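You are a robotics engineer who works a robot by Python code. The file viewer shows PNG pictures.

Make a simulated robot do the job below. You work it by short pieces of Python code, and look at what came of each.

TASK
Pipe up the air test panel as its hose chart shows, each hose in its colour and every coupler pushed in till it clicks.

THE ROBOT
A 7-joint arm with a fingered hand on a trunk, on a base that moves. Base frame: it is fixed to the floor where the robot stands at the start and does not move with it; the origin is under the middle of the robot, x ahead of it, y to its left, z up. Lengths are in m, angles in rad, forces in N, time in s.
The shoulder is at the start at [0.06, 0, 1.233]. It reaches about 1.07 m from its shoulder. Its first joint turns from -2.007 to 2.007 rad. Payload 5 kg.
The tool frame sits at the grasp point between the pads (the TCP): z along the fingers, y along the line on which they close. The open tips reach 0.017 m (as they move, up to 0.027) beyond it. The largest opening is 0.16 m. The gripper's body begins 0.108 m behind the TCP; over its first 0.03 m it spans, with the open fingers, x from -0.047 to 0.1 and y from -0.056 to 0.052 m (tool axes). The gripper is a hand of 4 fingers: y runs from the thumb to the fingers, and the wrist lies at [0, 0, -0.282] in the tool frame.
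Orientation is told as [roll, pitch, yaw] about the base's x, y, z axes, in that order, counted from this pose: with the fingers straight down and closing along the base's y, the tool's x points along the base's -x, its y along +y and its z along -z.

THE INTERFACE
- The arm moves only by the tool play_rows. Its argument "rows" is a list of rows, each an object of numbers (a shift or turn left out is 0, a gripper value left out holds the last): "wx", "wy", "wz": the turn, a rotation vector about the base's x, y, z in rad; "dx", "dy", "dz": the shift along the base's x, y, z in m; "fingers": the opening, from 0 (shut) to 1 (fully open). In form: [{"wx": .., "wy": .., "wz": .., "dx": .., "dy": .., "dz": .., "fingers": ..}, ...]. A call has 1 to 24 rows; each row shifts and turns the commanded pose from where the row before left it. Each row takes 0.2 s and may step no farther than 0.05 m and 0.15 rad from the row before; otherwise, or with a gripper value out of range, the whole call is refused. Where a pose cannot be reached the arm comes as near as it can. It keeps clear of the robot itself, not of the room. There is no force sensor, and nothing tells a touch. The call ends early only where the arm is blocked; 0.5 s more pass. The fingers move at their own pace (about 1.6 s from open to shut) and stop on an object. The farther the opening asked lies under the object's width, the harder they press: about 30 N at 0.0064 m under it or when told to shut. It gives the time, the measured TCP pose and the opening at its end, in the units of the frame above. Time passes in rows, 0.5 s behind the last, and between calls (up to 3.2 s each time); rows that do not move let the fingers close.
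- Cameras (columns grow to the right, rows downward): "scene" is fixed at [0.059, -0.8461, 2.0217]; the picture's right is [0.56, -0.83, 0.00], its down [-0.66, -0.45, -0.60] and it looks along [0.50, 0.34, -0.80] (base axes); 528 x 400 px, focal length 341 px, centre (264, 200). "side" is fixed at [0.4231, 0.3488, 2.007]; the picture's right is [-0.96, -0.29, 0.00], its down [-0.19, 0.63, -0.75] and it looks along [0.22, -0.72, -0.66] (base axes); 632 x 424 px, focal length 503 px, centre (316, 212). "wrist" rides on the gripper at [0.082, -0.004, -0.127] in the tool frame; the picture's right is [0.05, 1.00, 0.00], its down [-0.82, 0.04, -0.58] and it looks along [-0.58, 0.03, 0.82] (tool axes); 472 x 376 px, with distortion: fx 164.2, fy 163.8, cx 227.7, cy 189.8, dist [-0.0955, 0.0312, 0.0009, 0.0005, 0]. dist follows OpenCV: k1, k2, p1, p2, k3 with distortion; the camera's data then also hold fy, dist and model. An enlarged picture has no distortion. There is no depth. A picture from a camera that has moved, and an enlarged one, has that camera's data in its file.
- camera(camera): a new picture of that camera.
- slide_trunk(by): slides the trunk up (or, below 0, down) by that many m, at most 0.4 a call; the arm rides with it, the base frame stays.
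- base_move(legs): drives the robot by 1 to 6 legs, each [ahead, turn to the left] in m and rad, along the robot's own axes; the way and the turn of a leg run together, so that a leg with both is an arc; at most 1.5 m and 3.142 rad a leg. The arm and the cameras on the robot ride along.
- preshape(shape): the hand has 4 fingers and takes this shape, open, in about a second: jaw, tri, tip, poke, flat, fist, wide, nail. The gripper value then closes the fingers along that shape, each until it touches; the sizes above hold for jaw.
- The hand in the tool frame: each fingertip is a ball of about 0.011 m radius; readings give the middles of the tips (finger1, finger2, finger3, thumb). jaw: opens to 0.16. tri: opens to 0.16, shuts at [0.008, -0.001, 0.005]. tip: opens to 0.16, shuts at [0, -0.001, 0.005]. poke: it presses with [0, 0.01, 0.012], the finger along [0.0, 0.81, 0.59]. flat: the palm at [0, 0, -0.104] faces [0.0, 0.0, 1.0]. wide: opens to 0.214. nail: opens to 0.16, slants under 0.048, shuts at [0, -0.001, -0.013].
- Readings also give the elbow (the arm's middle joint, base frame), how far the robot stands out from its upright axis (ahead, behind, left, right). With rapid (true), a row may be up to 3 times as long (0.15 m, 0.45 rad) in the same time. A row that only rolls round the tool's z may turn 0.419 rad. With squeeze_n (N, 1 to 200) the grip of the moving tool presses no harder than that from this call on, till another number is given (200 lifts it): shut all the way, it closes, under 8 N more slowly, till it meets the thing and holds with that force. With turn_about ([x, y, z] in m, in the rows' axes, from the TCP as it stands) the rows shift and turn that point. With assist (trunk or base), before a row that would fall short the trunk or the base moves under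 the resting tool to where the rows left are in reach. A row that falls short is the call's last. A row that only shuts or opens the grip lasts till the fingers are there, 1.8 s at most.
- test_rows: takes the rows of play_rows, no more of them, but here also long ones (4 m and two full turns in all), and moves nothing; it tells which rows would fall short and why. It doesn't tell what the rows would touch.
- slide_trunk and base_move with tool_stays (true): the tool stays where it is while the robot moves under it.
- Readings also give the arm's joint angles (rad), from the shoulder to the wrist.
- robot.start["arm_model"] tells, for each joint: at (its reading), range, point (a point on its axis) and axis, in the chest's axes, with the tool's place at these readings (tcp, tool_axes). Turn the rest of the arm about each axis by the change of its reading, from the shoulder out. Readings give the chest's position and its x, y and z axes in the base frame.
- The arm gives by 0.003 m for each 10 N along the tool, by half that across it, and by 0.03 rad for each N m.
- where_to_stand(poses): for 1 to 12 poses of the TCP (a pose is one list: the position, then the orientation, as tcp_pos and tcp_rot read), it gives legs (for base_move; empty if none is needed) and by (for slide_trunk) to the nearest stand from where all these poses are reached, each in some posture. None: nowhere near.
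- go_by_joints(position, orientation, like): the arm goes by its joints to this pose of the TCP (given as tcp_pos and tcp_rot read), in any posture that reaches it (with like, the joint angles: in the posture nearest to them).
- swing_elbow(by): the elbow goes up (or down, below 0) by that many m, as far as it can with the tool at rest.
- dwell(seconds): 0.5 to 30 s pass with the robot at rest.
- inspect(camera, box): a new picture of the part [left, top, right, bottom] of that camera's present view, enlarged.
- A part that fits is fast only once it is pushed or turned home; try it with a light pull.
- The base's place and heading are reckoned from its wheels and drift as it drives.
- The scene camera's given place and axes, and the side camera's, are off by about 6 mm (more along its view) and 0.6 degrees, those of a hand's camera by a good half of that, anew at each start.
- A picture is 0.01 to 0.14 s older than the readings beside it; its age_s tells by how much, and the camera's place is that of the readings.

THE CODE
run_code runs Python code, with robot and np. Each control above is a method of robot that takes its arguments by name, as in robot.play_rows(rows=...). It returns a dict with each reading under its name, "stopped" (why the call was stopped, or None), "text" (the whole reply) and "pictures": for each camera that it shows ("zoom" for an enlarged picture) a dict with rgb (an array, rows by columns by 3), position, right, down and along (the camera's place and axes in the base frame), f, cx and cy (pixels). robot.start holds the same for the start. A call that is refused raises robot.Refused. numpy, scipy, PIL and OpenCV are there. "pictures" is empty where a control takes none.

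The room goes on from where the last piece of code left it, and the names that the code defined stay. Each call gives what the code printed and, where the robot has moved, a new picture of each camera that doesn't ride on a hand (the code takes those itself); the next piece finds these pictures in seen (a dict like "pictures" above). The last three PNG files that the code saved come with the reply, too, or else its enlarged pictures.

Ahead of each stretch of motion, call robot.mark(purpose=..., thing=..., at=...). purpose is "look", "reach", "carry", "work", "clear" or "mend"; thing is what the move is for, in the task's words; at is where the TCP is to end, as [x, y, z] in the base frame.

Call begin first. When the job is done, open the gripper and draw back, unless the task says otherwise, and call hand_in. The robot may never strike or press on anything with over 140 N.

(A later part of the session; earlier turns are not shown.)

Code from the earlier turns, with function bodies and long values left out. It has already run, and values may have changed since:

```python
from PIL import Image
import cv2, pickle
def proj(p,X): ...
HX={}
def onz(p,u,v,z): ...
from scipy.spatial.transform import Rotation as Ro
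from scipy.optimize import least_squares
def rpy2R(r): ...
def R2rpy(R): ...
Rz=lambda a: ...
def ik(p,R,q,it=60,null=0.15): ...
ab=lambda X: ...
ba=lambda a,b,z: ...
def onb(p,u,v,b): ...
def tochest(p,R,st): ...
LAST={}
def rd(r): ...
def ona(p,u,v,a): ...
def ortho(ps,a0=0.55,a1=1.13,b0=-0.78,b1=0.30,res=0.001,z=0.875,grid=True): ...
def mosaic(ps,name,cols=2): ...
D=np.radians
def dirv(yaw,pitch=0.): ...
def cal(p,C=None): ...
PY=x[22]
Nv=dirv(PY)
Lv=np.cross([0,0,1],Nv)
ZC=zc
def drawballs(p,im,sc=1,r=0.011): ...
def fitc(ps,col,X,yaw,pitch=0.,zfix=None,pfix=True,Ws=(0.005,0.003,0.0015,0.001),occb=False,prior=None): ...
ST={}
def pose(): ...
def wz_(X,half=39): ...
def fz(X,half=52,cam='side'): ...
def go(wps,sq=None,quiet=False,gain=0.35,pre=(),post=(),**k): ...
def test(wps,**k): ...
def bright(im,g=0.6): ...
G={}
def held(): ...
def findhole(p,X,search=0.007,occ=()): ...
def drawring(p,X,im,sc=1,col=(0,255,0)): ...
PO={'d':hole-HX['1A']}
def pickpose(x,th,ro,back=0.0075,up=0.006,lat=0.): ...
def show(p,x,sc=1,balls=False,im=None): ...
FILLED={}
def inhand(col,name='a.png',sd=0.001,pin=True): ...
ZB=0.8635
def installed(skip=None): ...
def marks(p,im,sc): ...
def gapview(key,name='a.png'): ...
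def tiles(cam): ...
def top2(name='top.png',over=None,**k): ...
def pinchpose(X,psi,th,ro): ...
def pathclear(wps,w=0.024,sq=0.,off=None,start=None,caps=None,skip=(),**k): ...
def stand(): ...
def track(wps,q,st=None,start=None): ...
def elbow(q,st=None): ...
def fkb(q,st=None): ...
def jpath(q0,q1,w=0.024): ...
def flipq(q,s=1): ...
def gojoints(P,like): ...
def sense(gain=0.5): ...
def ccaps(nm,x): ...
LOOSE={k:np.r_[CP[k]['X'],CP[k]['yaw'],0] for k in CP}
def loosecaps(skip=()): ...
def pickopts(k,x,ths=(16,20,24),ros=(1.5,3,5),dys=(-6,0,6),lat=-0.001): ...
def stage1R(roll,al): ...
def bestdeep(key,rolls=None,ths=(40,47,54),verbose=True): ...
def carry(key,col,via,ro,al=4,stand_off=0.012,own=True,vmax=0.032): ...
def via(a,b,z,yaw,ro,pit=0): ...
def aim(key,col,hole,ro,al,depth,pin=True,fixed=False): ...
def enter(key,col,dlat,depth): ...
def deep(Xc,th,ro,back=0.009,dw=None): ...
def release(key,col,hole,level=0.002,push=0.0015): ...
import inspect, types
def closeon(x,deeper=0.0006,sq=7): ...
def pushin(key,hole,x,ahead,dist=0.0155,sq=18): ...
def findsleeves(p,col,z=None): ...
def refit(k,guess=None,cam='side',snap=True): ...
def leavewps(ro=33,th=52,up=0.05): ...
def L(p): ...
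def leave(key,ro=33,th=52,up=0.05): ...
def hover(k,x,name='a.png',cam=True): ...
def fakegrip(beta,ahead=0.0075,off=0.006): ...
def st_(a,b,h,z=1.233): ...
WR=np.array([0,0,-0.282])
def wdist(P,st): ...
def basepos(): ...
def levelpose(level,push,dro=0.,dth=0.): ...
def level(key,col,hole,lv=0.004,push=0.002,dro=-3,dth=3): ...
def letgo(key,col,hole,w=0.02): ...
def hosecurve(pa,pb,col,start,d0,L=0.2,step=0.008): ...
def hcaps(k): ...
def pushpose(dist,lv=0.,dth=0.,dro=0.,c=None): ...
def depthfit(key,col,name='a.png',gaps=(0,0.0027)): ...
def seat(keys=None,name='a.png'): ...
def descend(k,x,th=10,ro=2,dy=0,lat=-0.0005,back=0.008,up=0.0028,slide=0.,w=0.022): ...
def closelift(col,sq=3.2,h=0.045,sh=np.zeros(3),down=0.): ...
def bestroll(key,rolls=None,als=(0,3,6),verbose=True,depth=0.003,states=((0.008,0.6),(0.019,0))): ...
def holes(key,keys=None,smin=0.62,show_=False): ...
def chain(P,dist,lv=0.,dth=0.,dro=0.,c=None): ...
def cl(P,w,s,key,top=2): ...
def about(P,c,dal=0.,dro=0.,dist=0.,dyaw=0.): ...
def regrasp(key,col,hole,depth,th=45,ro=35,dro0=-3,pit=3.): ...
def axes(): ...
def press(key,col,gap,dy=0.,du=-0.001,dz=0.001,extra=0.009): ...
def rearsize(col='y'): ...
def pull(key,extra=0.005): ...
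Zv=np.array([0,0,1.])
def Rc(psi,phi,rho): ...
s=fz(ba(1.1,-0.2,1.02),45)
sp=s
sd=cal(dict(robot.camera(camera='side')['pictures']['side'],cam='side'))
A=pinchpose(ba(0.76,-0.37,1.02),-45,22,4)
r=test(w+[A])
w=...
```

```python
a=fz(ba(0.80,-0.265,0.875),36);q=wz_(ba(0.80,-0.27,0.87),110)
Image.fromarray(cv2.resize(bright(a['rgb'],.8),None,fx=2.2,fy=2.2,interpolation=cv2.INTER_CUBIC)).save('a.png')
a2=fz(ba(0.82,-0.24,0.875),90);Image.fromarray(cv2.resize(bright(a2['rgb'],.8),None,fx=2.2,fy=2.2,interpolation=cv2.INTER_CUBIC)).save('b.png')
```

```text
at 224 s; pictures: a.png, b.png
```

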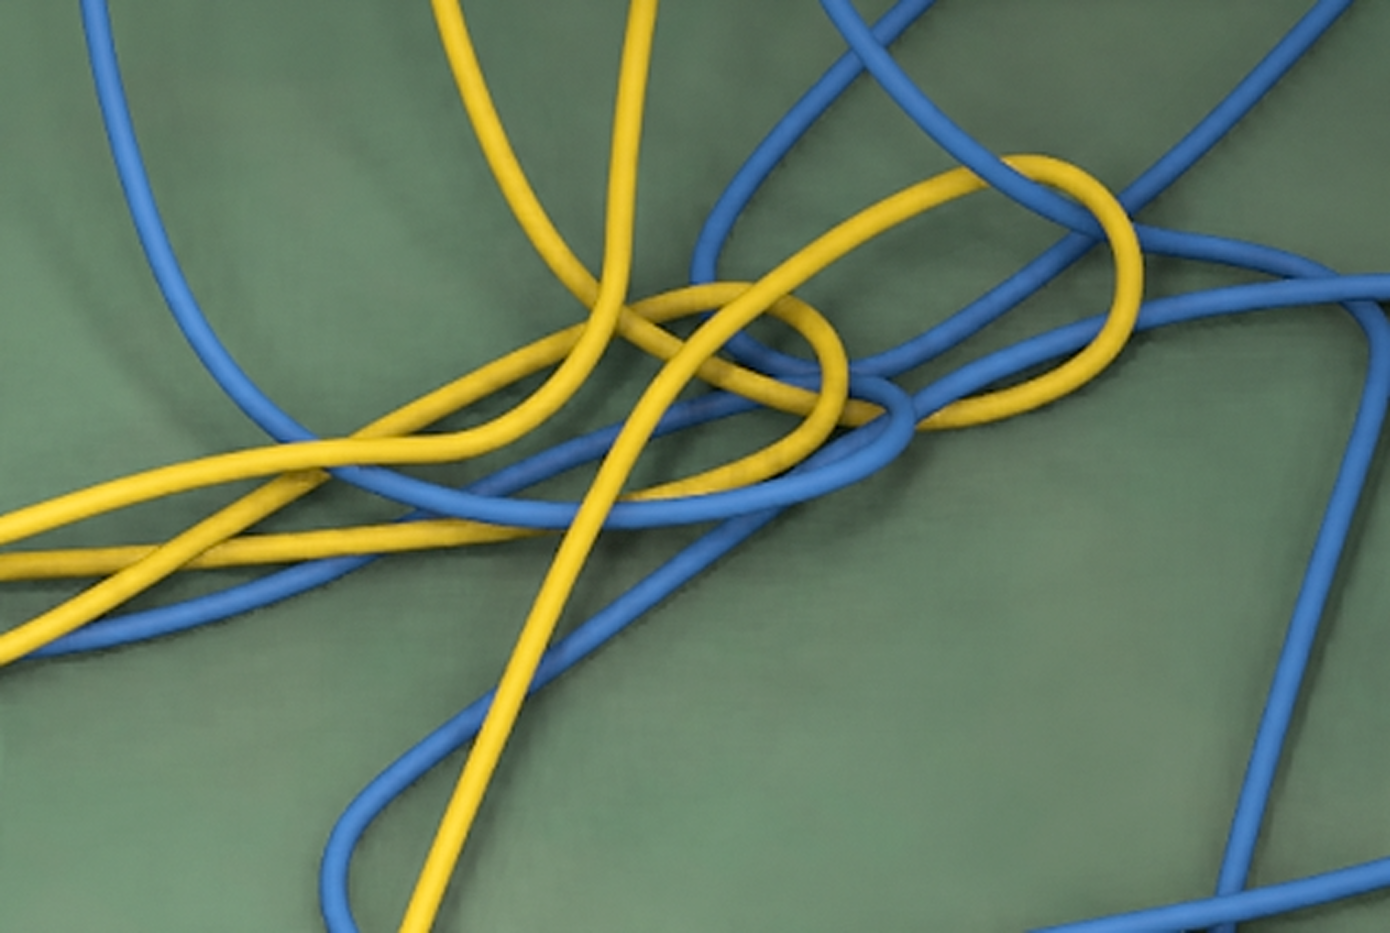

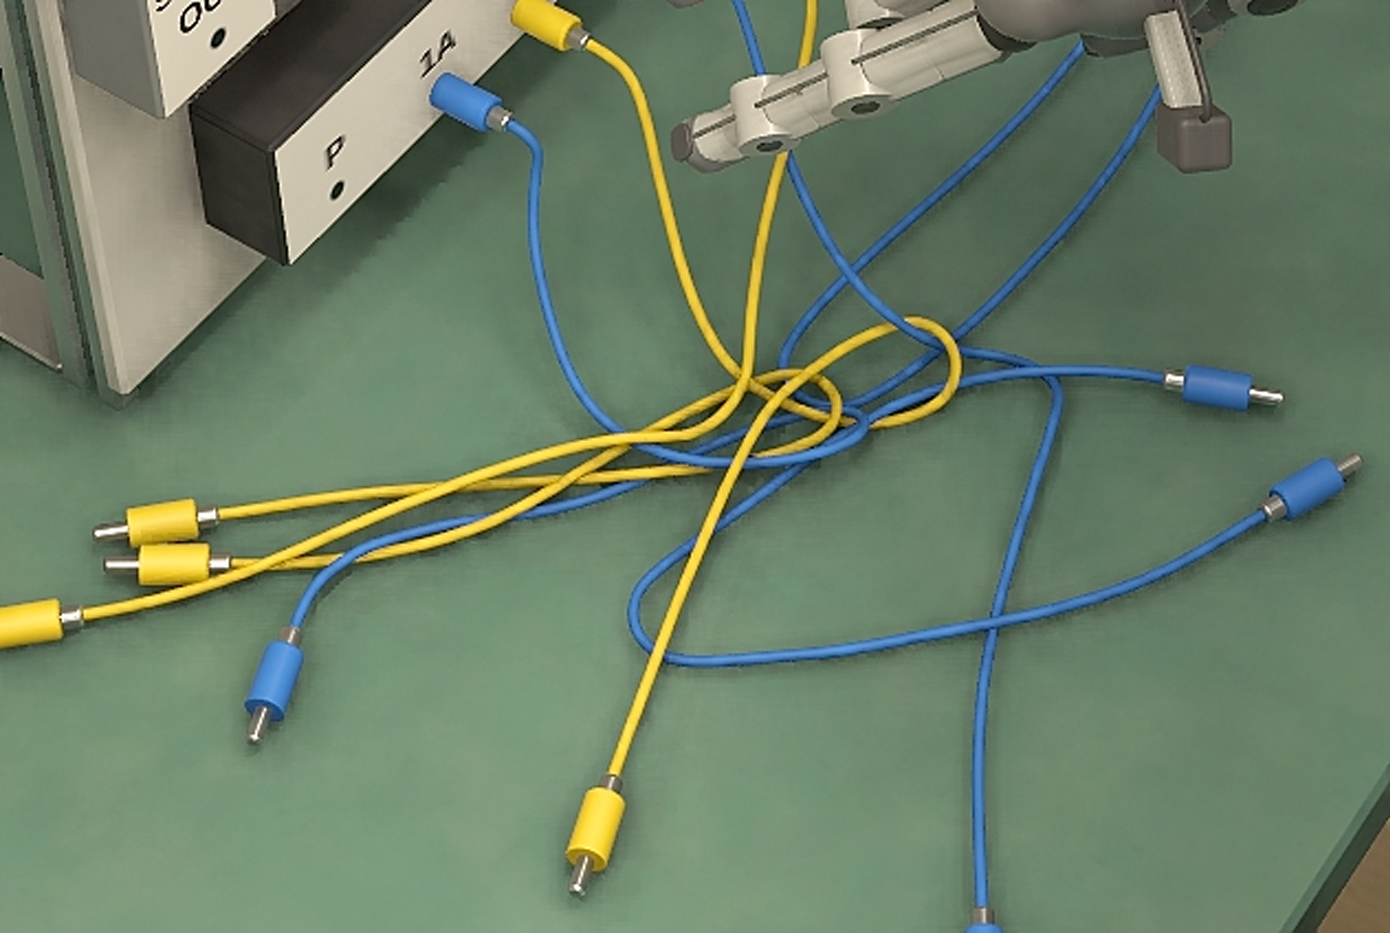

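```python
for k,g in(('Y1a',(0.985,-0.052,45)),('B1a',(0.892,-0.087,112)),('Y3b',(0.766,-0.10,112)),('B2b',None),('B3a',(0.682,-0.379,-160)),('B3b',(0.637,-0.357,-111))): refit(k,g)
refit('Y2a',snap=False);refit('Y2b',snap=False)
ps=[fz(ba(0.93,-0.12,0.87),52)];o=ortho(ps,a0=0.83,a1=1.04,b0=-0.24,b1=0.0,res=0.00022,z=0.868)
Image.fromarray(bright(o,.8)).save('a.png')
```

```text
Y1a side [ 0.9778 -0.0538] 44.8 70 0.46
B1a side [ 0.8909 -0.0846] 112.2 81 0.25
Y3b side [ 0.7654 -0.0997] 111.7 81 0.35
B2b side [ 0.632  -0.1292] 123.6 80 0.28
B3a side [ 0.6861 -0.3761] -160.0 70 0.32
B3b side [ 0.637  -0.3541] -111.3 78 0.24
Y2a side [ 0.9671 -0.1134] 40.0 61 0.9
Y2b side [ 0.9516 -0.1018] -5.1 31 0.49
at 224 s; pictures: a.png
```

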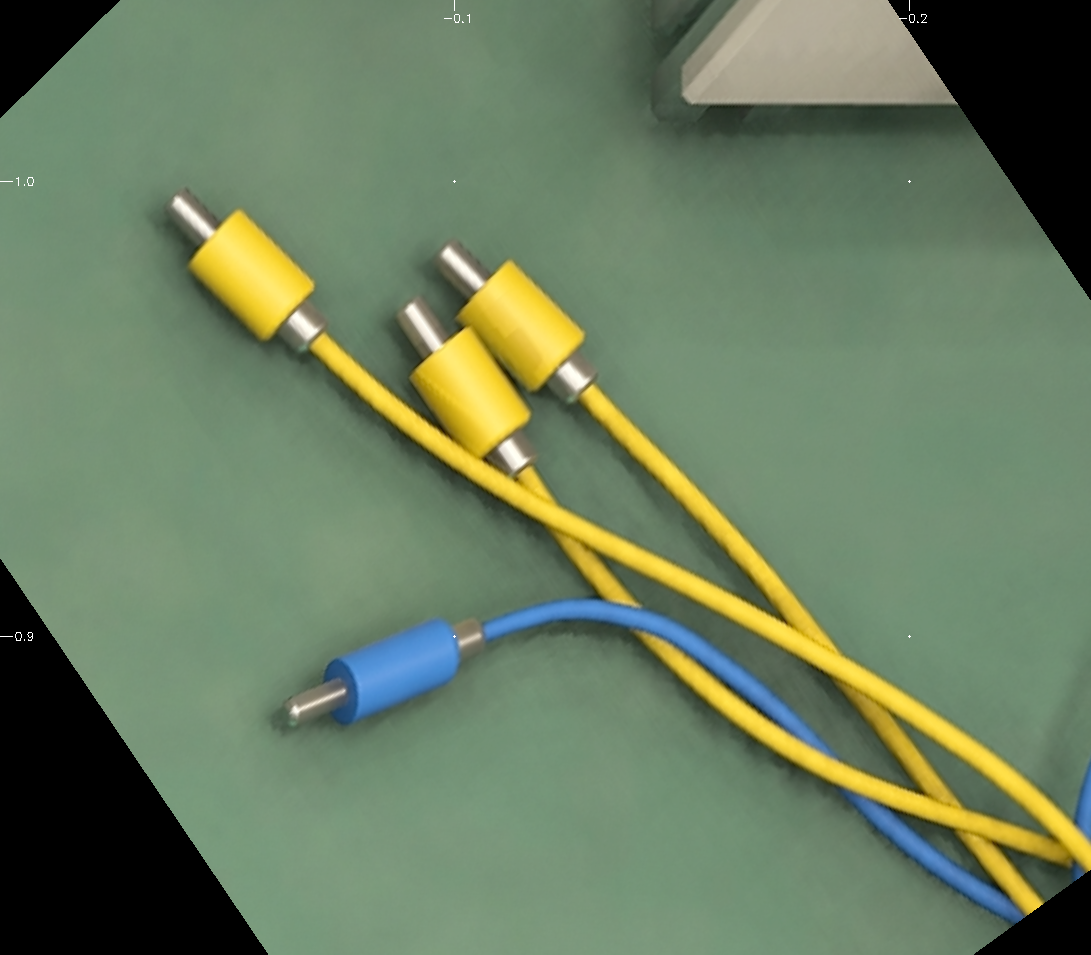

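```python
LOOSE['Y2b']=np.r_[ba(0.9507,-0.1007,ZC),PY+D(32.6),0]
b0=basepos();print(b0);turn=D(-90-b0[2])
robot.mark(purpose='reach',thing='blue hose coupler for 3A',at=L(pickpose(LOOSE['B3b'],11,2)[0]))
r=rd(robot.base_move(legs=[[float(0.03*turn),float(turn)],[float(b0[1]+0.03+0.32-0.027),0],[float(0.027*np.pi/2),float(np.pi/2)]],tool_stays=True))
print(r['text'][:200]);old=pose();sense(1);print(basepos(),np.round(1000*ab(pose()[0]-old[0]),1),LAST['joint angles'],ab(np.array(LAST['elbow'])))
p,R=pose();a=fz(p,70);s=fz(p,60,'scene');mosaic([drawballs(a,a['rgb'].copy()),drawballs(s,s['rgb'].copy())],'a.png',2)
hole=holes('3A','self')
```

```text
[ 0.2469 -0.0817 -3.6529]
time: 254.3
tcp_pos: [0.6201, -0.6037, 1.009]
tcp_rot: [0.078, -0.379, -1.155]
width: 0.0212
shape: nail
fingertips: [[0.0298, 0.1258, -0.0151], [0.0005, 0.0204, -0.0124], [-0.0306, 0.1249, -0.0147], 
[ 0.2381 -0.3226 -4.5697] [  4.4 -21.5   0.8] [1.025, 0.806, 1.307, 2.313, -1.854, 1.143, 0.164] [ 0.4618 -0.5666  1.4941]
no holes
at 254 s; pictures: scene, side, a.png
```

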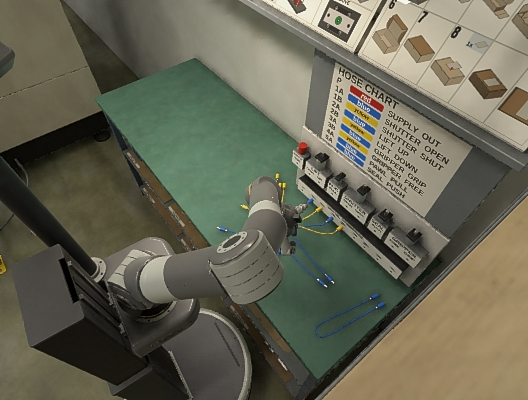

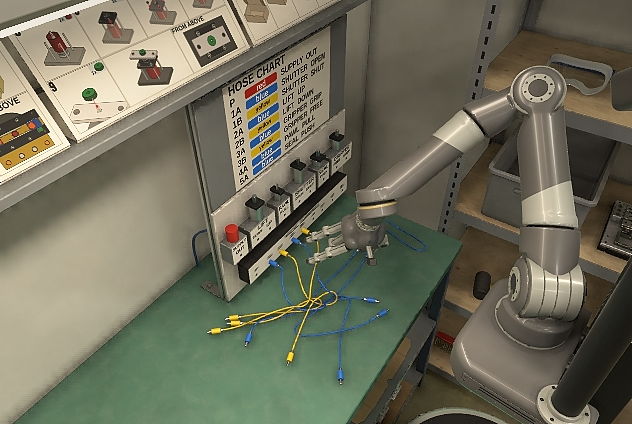

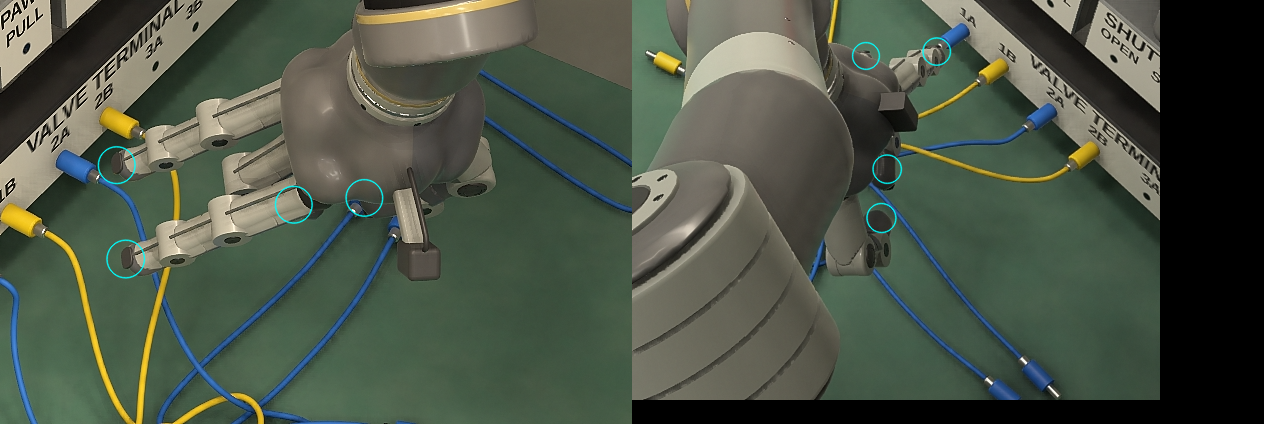

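```python
w=robot.camera(camera='wrist')['pictures']['wrist'];ims=[bright(w['rgb'],.6)]
for k in('B4a','B4b','B5a','B5b'):
    try:
        refit(k,cam='scene');x=LOOSE[k];q=wz_(x[:3],40);c=findsleeves(q,'b');c0=min(c,key=lambda t:np.linalg.norm(t[0]-x[:3]))[0]
        y,n,e=fitc([q],'b',c0,x[3],zfix=ZC-0.002);print('  wrist - fixed',np.round(1000*ab(y[:3]-x[:3]),1),n,round(e,2));ims.append(bright(show(q,y),.6))
    except Exception as ex: print(k,ex)
for k in('3A','3B','4A','5A'):
    q=wz_(HX[k],30);X,r_,s_=findhole(q,HX[k],0.012);print(k,np.round(1000*ab(X-HX[k]),1),round(s_,2));ims.append(drawring(q,X,bright(q['rgb'],.6)))
mosaic(ims,'a.png',3)
```

```text
B4a scene [ 0.8168 -0.5392] -88.2 81 0.27
  wrist - fixed [ 9.8  1.8 -2. ] 77 0.33
B4b scene [ 0.7841 -0.534 ] -80.8 70 0.32
  wrist - fixed [ 9.7  1.5 -2. ] 76 0.39
B5a scene [ 0.8937 -0.6858] -10.2 78 0.32
  wrist - fixed [-63.6 139.5  -2. ] 9 0.61
B5b scene [ 0.8865 -0.7188] -12.1 78 0.29
B5b min() iterable argument is empty
3A [-0.  10.6  3.5] 1.0
3B [ 0.  12.   3.6] 0.98
4A [  0.   -4.2 -12. ] 0.09
5A [  0.   -1.7 -12. ] 0.19
at 254 s; pictures: a.png
```

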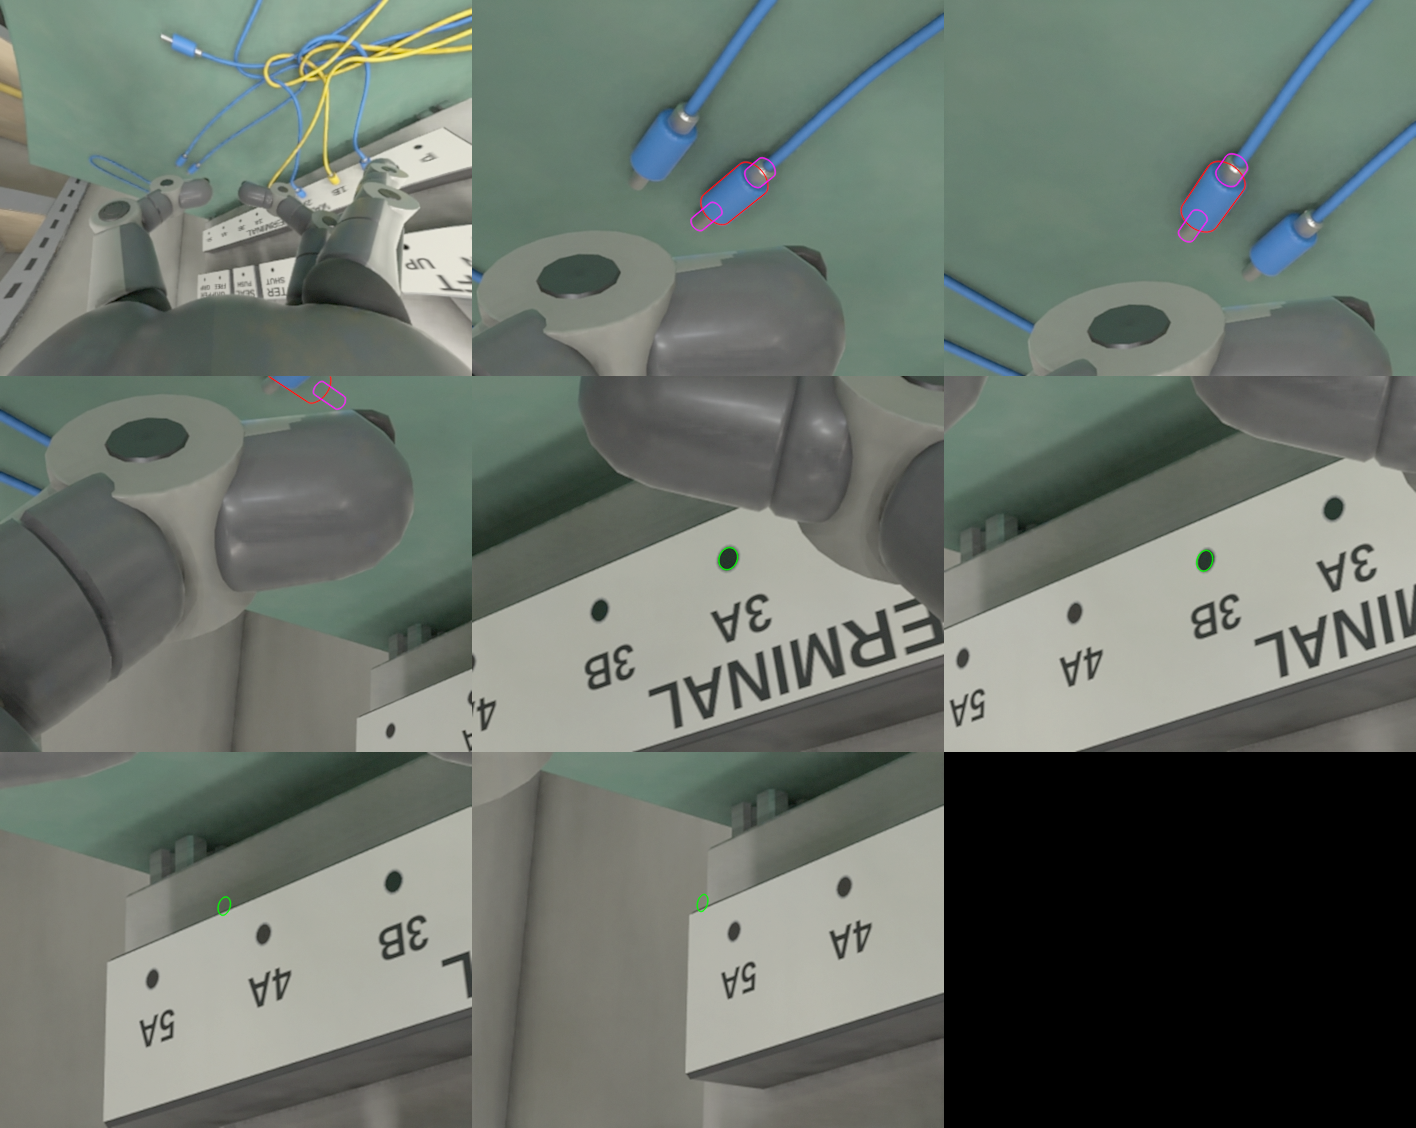

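```python
FR={'d':0.,'t':np.zeros(3)}
def _tp(X): return Rz(FR['d'])@np.asarray(X,float)+FR['t']
def _fix(r,wristzoom=False):
    r=dict(r);M=Rz(FR['d'])
    for k in('tcp_pos','elbow','chest position'):
        if k in r: r[k]=L(_tp(r[k]))
    if 'tcp_rot' in r: r['tcp_rot']=L(R2rpy(M@rpy2R(r['tcp_rot'])))
    if 'robot x, y, heading' in r:
        x_,y_,h_=r['robot x, y, heading'];r['robot x, y, heading']=L(_tp([x_,y_,0])[:2])+[h_+FR['d']]
    if r.get('pictures'):
        r['pictures']=dict(r['pictures'])
        for k in list(r['pictures']):
            if k=='wrist' or (k=='zoom' and wristzoom):
                p=dict(r['pictures'][k]);p['position']=_tp(p['position'])
                for a_ in('right','down','along'): p[a_]=M@np.array(p[a_],float)
                r['pictures'][k]=p
    return r
def _rows(rows):
    M=Rz(-FR['d']);out=[]
    for r in rows:
        r=dict(r)
        for ks in(('dx','dy'),('wx','wy')):
            if any(k in r for k in ks):
                v=M@np.array([r.get(ks[0],0.),r.get(ks[1],0.),0]);r[ks[0]],r[ks[1]]=float(v[0]),float(v[1])
        out.append(r)
    return out
RAW=robot
class Framed:
    """the same controls, with the measured wheel drift taken out of poses"""
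    def __getattr__(s,n): return getattr(RAW,n)
    def play_rows(s,rows,**k): return _fix(RAW.play_rows(rows=_rows(rows),**k))
    def test_rows(s,rows,**k): return _fix(RAW.test_rows(rows=_rows(rows),**k))
    def camera(s,camera): return _fix(RAW.camera(camera=camera))
    def inspect(s,camera,box): return _fix(RAW.inspect(camera=camera,box=box),camera=='wrist')
    def go_by_joints(s,position,orientation,**k):
        M=Rz(-FR['d']);return _fix(RAW.go_by_joints(position=L(M@(np.array(position)-FR['t'])),orientation=L(R2rpy(M@rpy2R(orientation))),**k))
    def mark(s,purpose,thing,at): return RAW.mark(purpose=purpose,thing=thing,at=L(Rz(-FR['d'])@(np.array(at)-FR['t'])))
for n_ in('base_move','slide_trunk','preshape','dwell','swing_elbow'): setattr(Framed,n_,(lambda n:lambda s,**k:_fix(getattr(RAW,n)(**k)))(n_))
def reframe(dd,dt,c):
    """further correction: turn dd about c, then shift dt"""
    M=Rz(dd);t=c-M@c+dt;old=dict(FR);FR['d']=dd;FR['t']=t;LAST.update(_fix({k:v for k,v in LAST.items()}))
    ST['cmd']=(M@ST['cmd'][0]+t,M@ST['cmd'][1]);FR['d']=old['d']+dd;FR['t']=M@old['t']+t
def driftfit(keys,loose=(),guess=np.zeros(3)):
    ob=[]
    for k in keys:
        q=wz_(HX[k]+guess,30);X,r_,s_=findhole(q,HX[k]+guess,0.008)
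        if s_>0.8: ob.append((q,HX[k],proj(q,X),k))
    for k in loose:
        x=LOOSE[k];q=wz_(x[:3]+guess,40)
        y,n,e=fitc([q],k[0].lower(),x[:3]+guess,x[3],zfix=ZC-0.002)
        if n>50 and e<0.6: ob.append((q,x[:3],proj(q,y[:3]),k))
    c=pose()[0]*[1,1,0];c0=ob[0][0]['position']
    T=lambda y,X:c0+Ro.from_rotvec([y[4],y[5],0]).apply(c+Rz(y[3])@(X-c)+y[:3]-c0)
    f=lambda y:np.concatenate([(proj(q,T(y,X))-uv)/2 for q,X,uv,k in ob]+[y[4:]/0.003])
    s=least_squares(f,np.r_[guess,0,0,0],x_scale=1e-3,loss='soft_l1');print([(k,np.round(2*s.fun[2*i:2*i+2],1).tolist()) for i,(_,_,_,k) in enumerate(ob)]);print(np.round(1000*ab(s.x[:3]),1),np.round(np.degrees(s.x[3:]),2));return s.x,c
refit('B3a');y,c=driftfit(['P','3A','3B','4A','5A','UP','SHUT','PUSH','FREE','GRIP'],['B4a','B4b','B3a'],ba(0.01,0.001,-0.002))
robot=Framed()
```

```text
B3a side [ 0.6862 -0.376 ] -159.8 70 0.28
[('P', [0.8, -0.7]), ('3A', [-1.1, 1.0]), ('3B', [-1.1, 0.9]), ('4A', [-0.7, 1.0]), ('5A', [-0.5, 1.0]), ('SHUT', [-0.6, -1.2]), ('PUSH', [-0.1, -0.7]), ('FREE', [-0.2, -0.6]), ('GRIP', [0.0, -0.3]), ('B4a', [2.2, 0.8]), ('B4b', [2.3, 0.1])]
[ 9.7  3.2 -1. ] [ 0.26 -0.02  0.13]
at 254 s; pictures: 1344_zoom.png, 1346_zoom.png, 1348_zoom.png
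```

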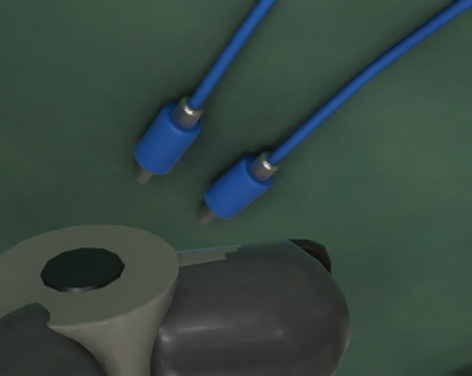

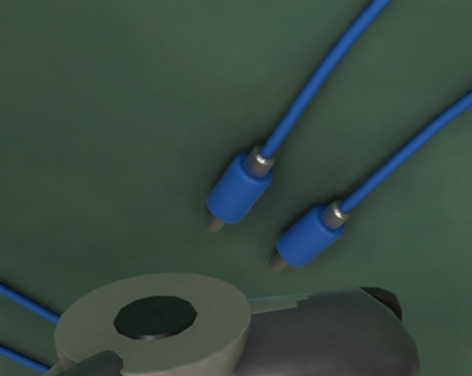

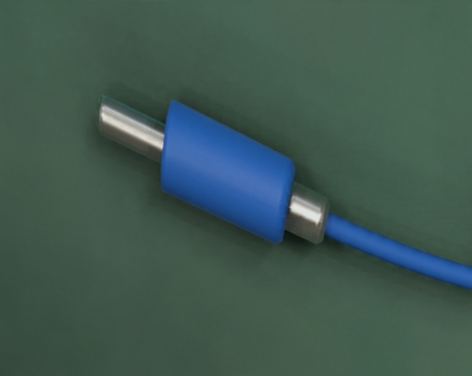

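```python
print(type(robot))
reframe(-y[3],-y[:3]*[1,1,0],c+y[:3]*[1,1,0]);sense(0);print(basepos(),ST['dev'],FR);PO['d']=ba(0,0,-0.0015)
hole=holes('3A','self')
x=LOOSE['B3b'];pickopts('B3b',x,ths=(11,),ros=(2,),dys=(-10,-5,0,5,10),lat=-0.0005)
hv=pickpose(x,13,3,back=0.014,up=0.05);print(track([hv,pickpose(x,11,2)],np.array(LAST['joint angles']),start=pose()));test([hv])
```

```text
<class '__main__.Robot'>
[ 0.2286 -0.3233 -4.8296] (array([ 0.005, -0.   , -0.   ]), array([ 0.    , -0.    ,  0.0023])) {'d': np.float64(-0.0045366202853666035), 't': array([-0.0075,  0.0027,  0.    ])}
holes [('PULL', 0.16), ('OPEN', 0.21), ('SHUT', 1.0), ('PUSH', 1.0), ('FREE', 1.0), ('GRIP', 1.0), ('3B', 1.0), ('4A', 1.0), ('5A', 1.0), ('3A', 1.0)] err 0.33 off [-1.1  0.8 -1. ]
-10 11 [(-2.4, 'finger', 'B3a')]
-5 11 [(-1.3, 'finger', 'B3a')]
0 11 [(0.4, 'finger', 'B3a')]
5 11 [(2.7, 'finger', 'B3a')]
10 11 [(3.0, 'rear', 'bench')]
(array([ 0.5911,  0.8681,  0.8063,  2.3426, -1.668 ,  0.9181,  1.4363]), np.float64(0.0), np.float64(0.21), np.float64(0.11))
10 rows: every row is in reach
at 254 s; pictures: scene, side, 1365_zoom.png, 1367_zoom.png, 1369_zoom.png
```

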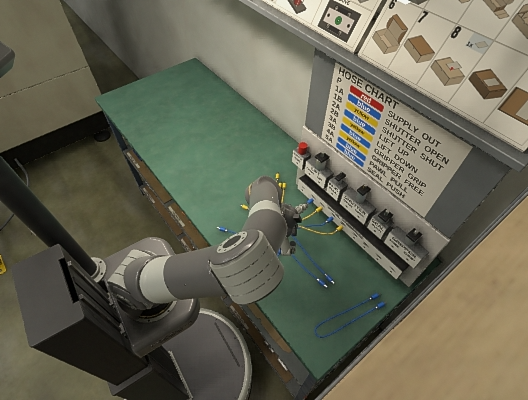

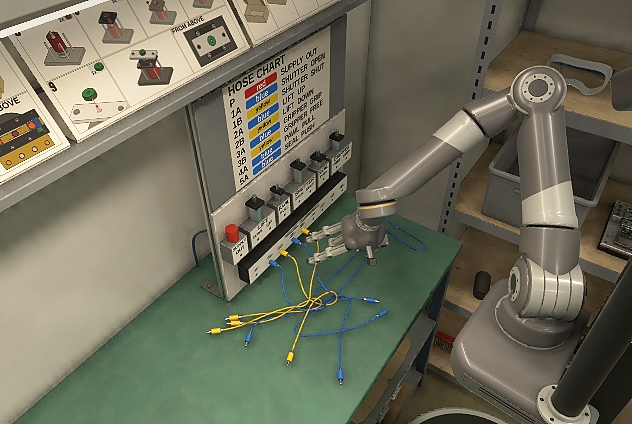

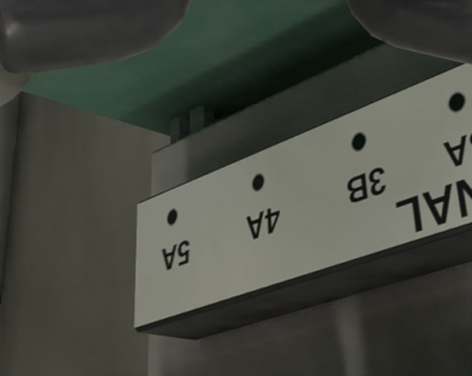

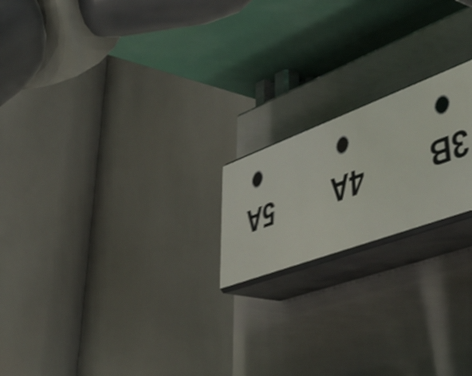

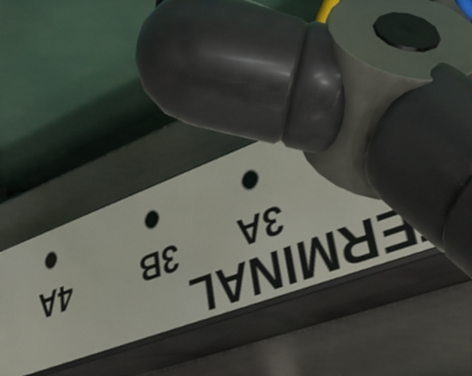

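```python
class Framed:
    """the same controls, with the measured wheel drift taken out of poses"""
    def __getattr__(s,n): return getattr(robot,n)
    def play_rows(s,rows,**k): return _fix(robot.play_rows(rows=_rows(rows),**k))
    def test_rows(s,rows,**k): return _fix(robot.test_rows(rows=_rows(rows),**k))
    def camera(s,camera): return _fix(robot.camera(camera=camera))
    def inspect(s,camera,box): return _fix(robot.inspect(camera=camera,box=box),camera=='wrist')
    def go_by_joints(s,position,orientation,**k):
        M=Rz(-FR['d']);return _fix(robot.go_by_joints(position=L(M@(np.array(position)-FR['t'])),orientation=L(R2rpy(M@rpy2R(orientation))),**k))
    def mark(s,purpose,thing,at): return robot.mark(purpose=purpose,thing=thing,at=L(Rz(-FR['d'])@(np.array(at)-FR['t'])))
for n_ in('base_move','slide_trunk','preshape','dwell','swing_elbow'): setattr(Framed,n_,(lambda n:lambda s,**k:_fix(getattr(robot,n)(**k)))(n_))
RB=Framed();SRC={};done=[]
for n_,f_ in list(globals().items()):
    if isinstance(f_,types.FunctionType) and f_.__code__.co_filename.startswith('code') and f_.__name__==n_:
        try: s_=inspect.getsource(f_)
        except Exception: continue
        SRC[n_]=s_
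        if 'robot.' in s_ and s_.startswith('def '): exec(s_.replace('robot.','RB.'),globals());done.append(n_)
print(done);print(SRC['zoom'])
sense(0);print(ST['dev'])
if np.linalg.norm(ST['dev'][0])<0.002:
    x=LOOSE['B3b'];y=x.copy();y[3]+=D(3);hv=pickpose(y,13,3,back=0.014,up=0.05)
    RB.mark(purpose='reach',thing='blue hose coupler for 3A',at=L(pickpose(y,11,2)[0]))
    go([pinchpose(ba(0.68,-0.36,0.97),-88,16,3),hv],fing=0.022,post=[{}]);x,im=hover('B3b',x);Image.fromarray(im).save('a.png')
```

```text
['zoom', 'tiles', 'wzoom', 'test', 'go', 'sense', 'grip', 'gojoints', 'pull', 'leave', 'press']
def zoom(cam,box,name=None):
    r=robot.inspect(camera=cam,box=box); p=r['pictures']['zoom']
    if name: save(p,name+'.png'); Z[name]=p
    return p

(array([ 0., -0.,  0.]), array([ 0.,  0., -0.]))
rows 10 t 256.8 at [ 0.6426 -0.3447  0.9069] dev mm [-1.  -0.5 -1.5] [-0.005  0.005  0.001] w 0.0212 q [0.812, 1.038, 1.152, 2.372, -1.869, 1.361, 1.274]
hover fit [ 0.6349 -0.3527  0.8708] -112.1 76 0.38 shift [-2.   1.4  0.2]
at 257 s; pictures: scene, side, a.png
```

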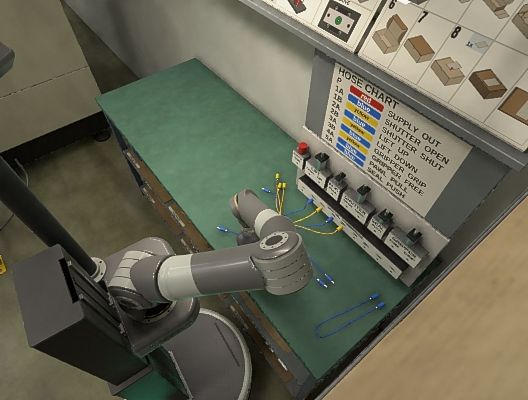

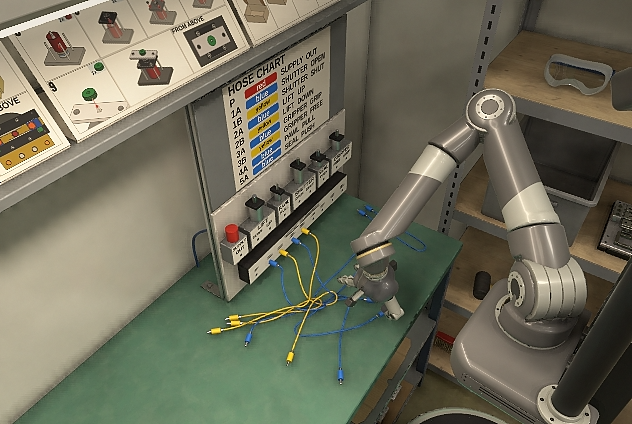

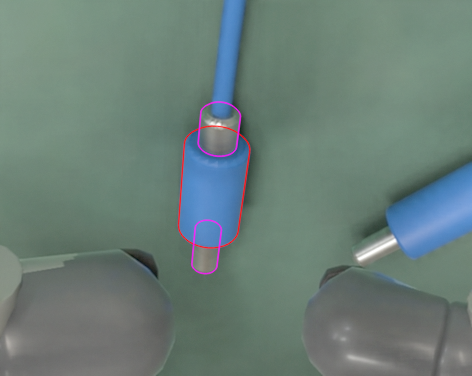

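```python
xx=x.copy();xx[2]=0.8700
x2,im=descend('B3b',xx,th=12,ro=2,dy=4,back=0.007,slide=0.010);s=fz(x[:3],52);mosaic([im,bright(s['rgb'],.75)],'a.png',2)
```

```text
rows 7 t 259.1 at [ 0.6381 -0.3493  0.8595] dev mm [-0.8  0.8  0.7] [ 0.004  0.001 -0.003] w 0.0221 q [0.799, 1.129, 1.056, 2.356, -1.965, 1.314, 1.318]
rel [ 8.   1.5 -4.4] yaw -111.8 76 0.39 [[0.0298, 0.1258, -0.0151], [0.0005, 0.0204, -0.0124], [-0.0306, 0.1249, -0.0147], [-0.0001, -0.0234, -0.0136]]
at 259 s; pictures: scene, side, a.png
```

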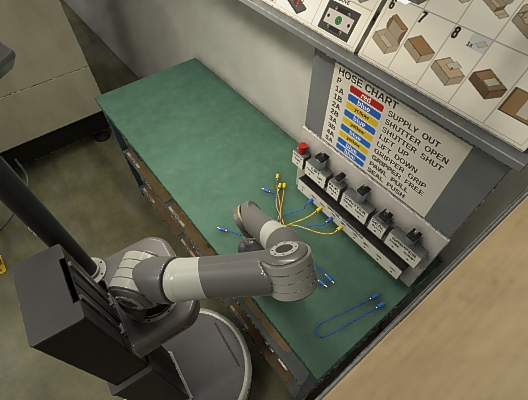

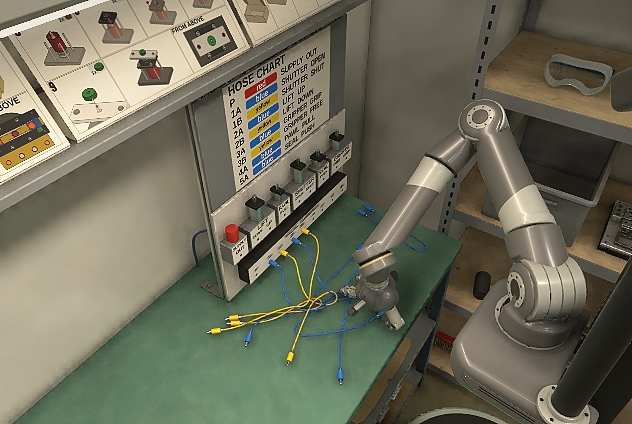

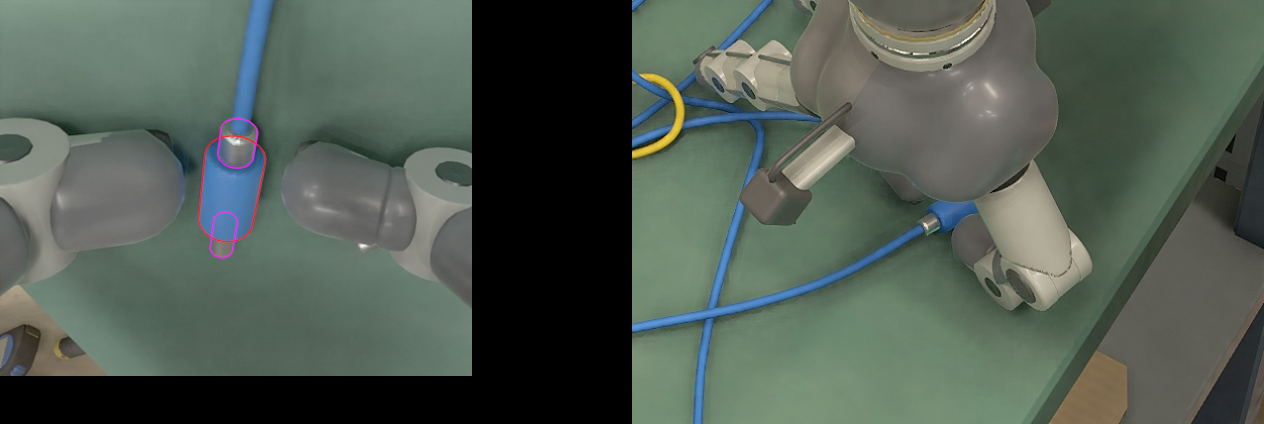

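```python
RB.mark(purpose='carry',thing='blue hose coupler, drawn out of the other hoses, to socket 3A',at=L(HX['3A']-0.04*Nv))
x,im=closelift('b',h=0.04,down=0.0019,sh=0.01*dirv(x2[3]));s=fz(held()[:3],52);mosaic([im,bright(s['rgb'],.75)],'a.png',2)
```

```text
rows 9 t 261.6 at [ 0.6344 -0.359   0.8998] dev mm [ 0.1 -1.9  1.4] [ 0.004 -0.001 -0.004] w 0.0086 q [0.883, 1.049, 1.148, 2.391, -1.873, 1.328, 1.239]
[[0.0303, 0.1085, -0.0046], [0.0002, 0.0131, -0.0123], [-0.0293, 0.1092, -0.004], [0.0003, -0.0176, -0.0153]]
in hand [-7.5 -2.6 -7. ] ahead 8.8 offset 4.8 beta 12.9 yaw -112.1 pitch -1.1 {'s': (33, 0.6), 'p': (31, 0.2), 't': (20, 0.4)} w 0.0086
at 262 s; pictures: scene, side, a.png
```

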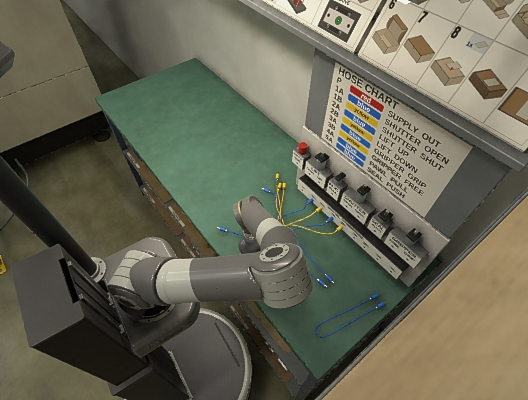

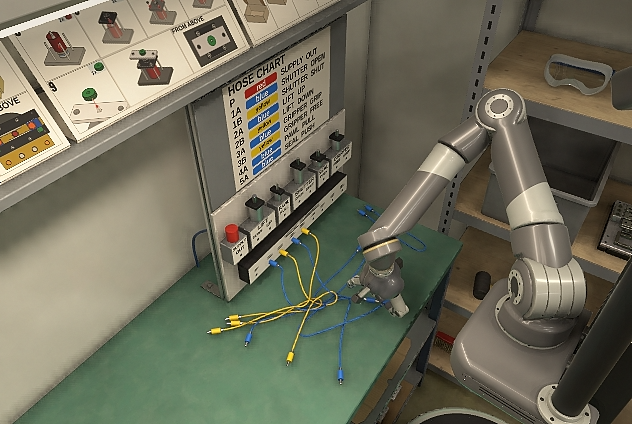

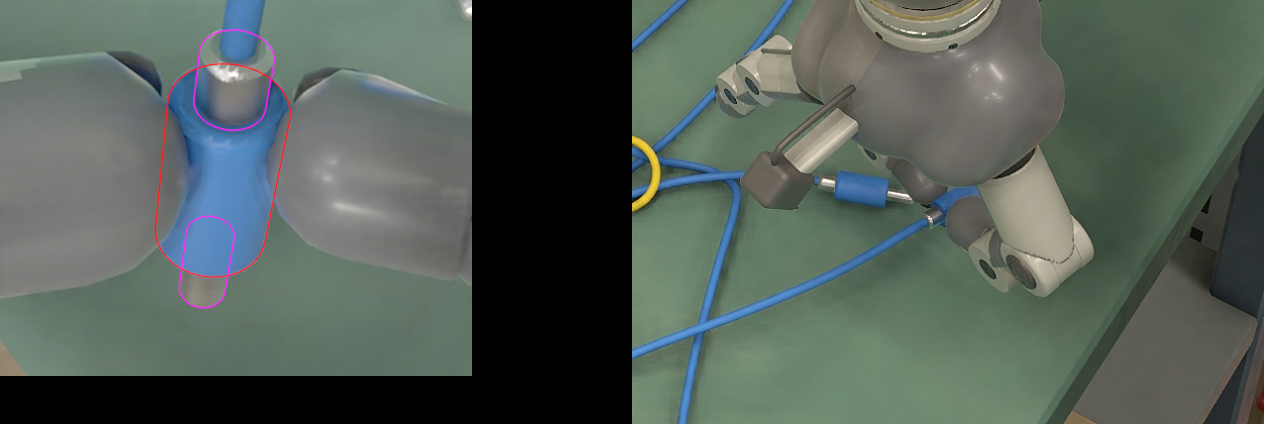

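```python
V=[via(0.67,-0.385,1.02,-100,2,20),via(0.73,-0.36,1.20,-78,0,48),via(0.76,-0.32,1.33,-65,0,60)]
V4=via(0.76,-0.36,1.44,-60,0,62)
print(track(V+[V4],np.array(LAST['joint angles']),start=pose()));r=test(V+[V4],vmax=0.04)
if 'every row' in r['text']:
    go(V,vmax=0.034,wmax=0.12);print(ab(np.array(LAST['elbow'])))
    a=fz(ba(0.79,-0.31,0.92),80);s=fz(ba(0.79,-0.31,0.92),60,'scene');x,q=inhand('b')
    mosaic([bright(a['rgb'],.8),bright(s['rgb'],.8),bright(show(q,x),.6)],'a.png',3)
```

```text
(array([-0.1106, -0.0766,  0.4844,  2.0405, -1.8293,  1.7157, -0.2076]), np.float64(0.0), np.float64(0.21), np.float64(0.1))
16 rows: every row is in reach
rows 15 t 265.2 at [ 0.7636 -0.3225  1.3198] dev mm [-0.9  1.5 -2.2] [-0.001 -0.002 -0.003] w 0.0085 q [0.14, 0.243, 0.929, 2.068, -2.049, 2.079, -0.049]
[ 0.4114 -0.3228  1.6014]
in hand [-10.9  -2.5  -2.4] ahead 11.3 offset 10.9 beta 1.8 yaw -66.7 pitch 71.1 {'s': (35, 0.6), 'p': (24, 0.6), 't': (19, 1.5)} w 0.0085
at 265 s; pictures: scene, side, a.png
```

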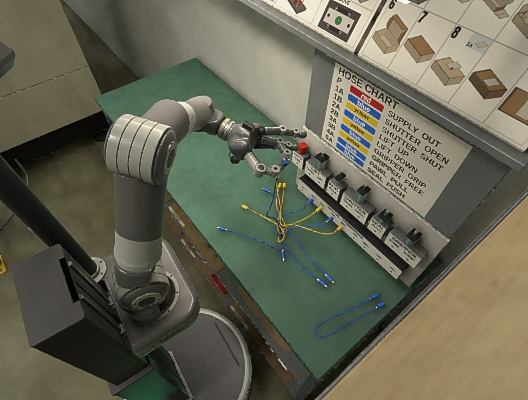

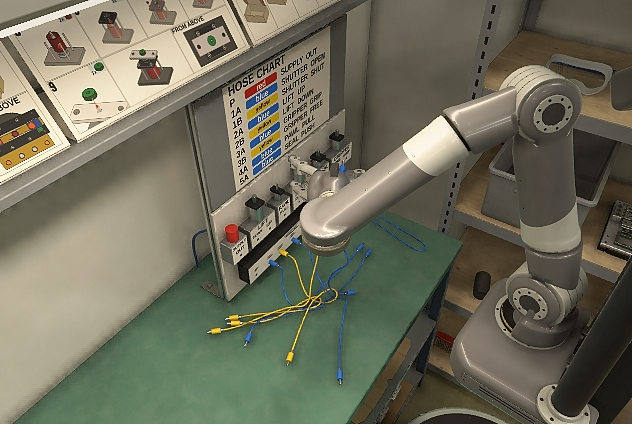

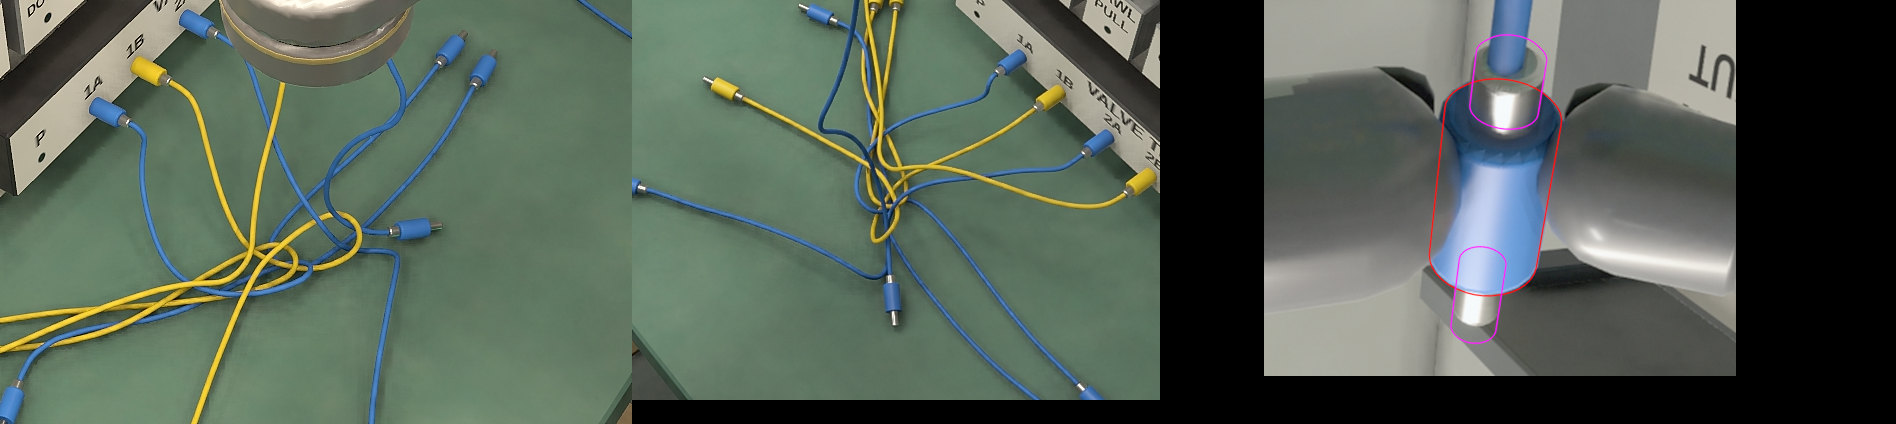

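```python
G['c']=np.array([-0.0078,-0.0026,-0.007]);G['d']=np.array([-np.cos(D(11)),-0.07,np.sin(D(11))]);G['d']/=np.linalg.norm(G['d'])
V=[via(0.785,-0.30,1.39,-64,0,64),via(0.785,-0.31,1.46,-62,0,66)];r=test(V,vmax=0.02)
if 'every row' in r['text']:
    go(V,vmax=0.02);print(ab(np.array(LAST['elbow'])))
    a=fz(ba(0.79,-0.31,0.95),80);s=fz(ba(0.79,-0.31,0.95),60,'scene');q=wz_(held()[:3],30)
    mosaic([bright(a['rgb'],.8),bright(s['rgb'],.8),bright(q['rgb'],.6)],'a.png',3)
```

```text
9 rows: every row is in reach
rows 9 t 267.4 at [ 0.7888 -0.3134  1.4512] dev mm [-1.2  0.1  1.4] [ 0.004 -0.002  0.001] w 0.0001 q [0.106, 0.094, 0.85, 1.861, -2.044, 2.028, -0.356]
[ 0.3583 -0.311   1.6171]
at 267 s; pictures: scene, side, a.png
```

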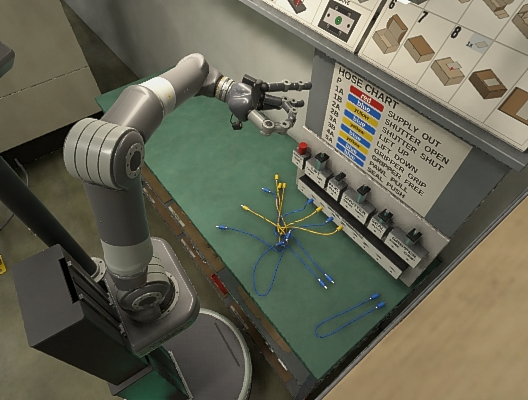

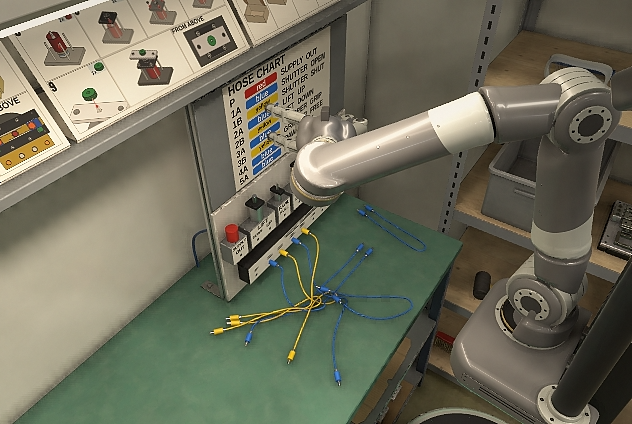

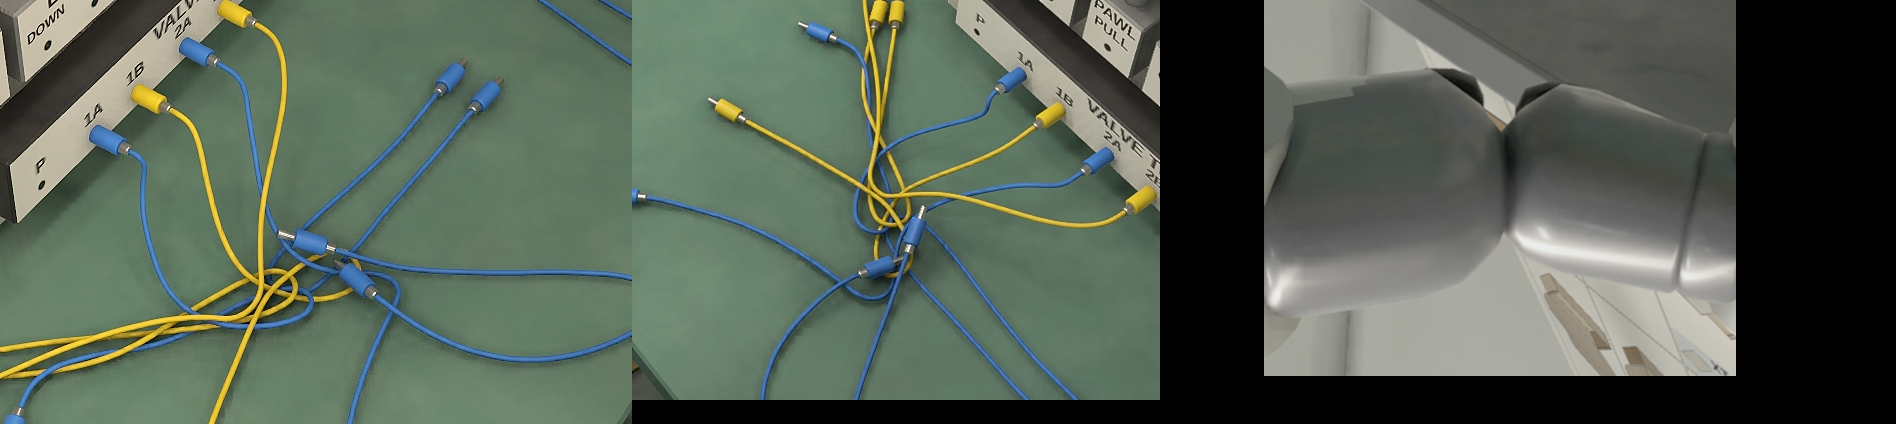

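```python
a=fz(ba(0.78,-0.325,0.875),30);s=fz(ba(0.78,-0.325,0.875),24,'scene')
mosaic([cv2.resize(bright(p_['rgb'],.8),None,fx=1.5,fy=1.5,interpolation=cv2.INTER_CUBIC) for p_ in(a,s)],'a.png',2);top2()
```

```text
at 267 s; pictures: a.png, top.png
```

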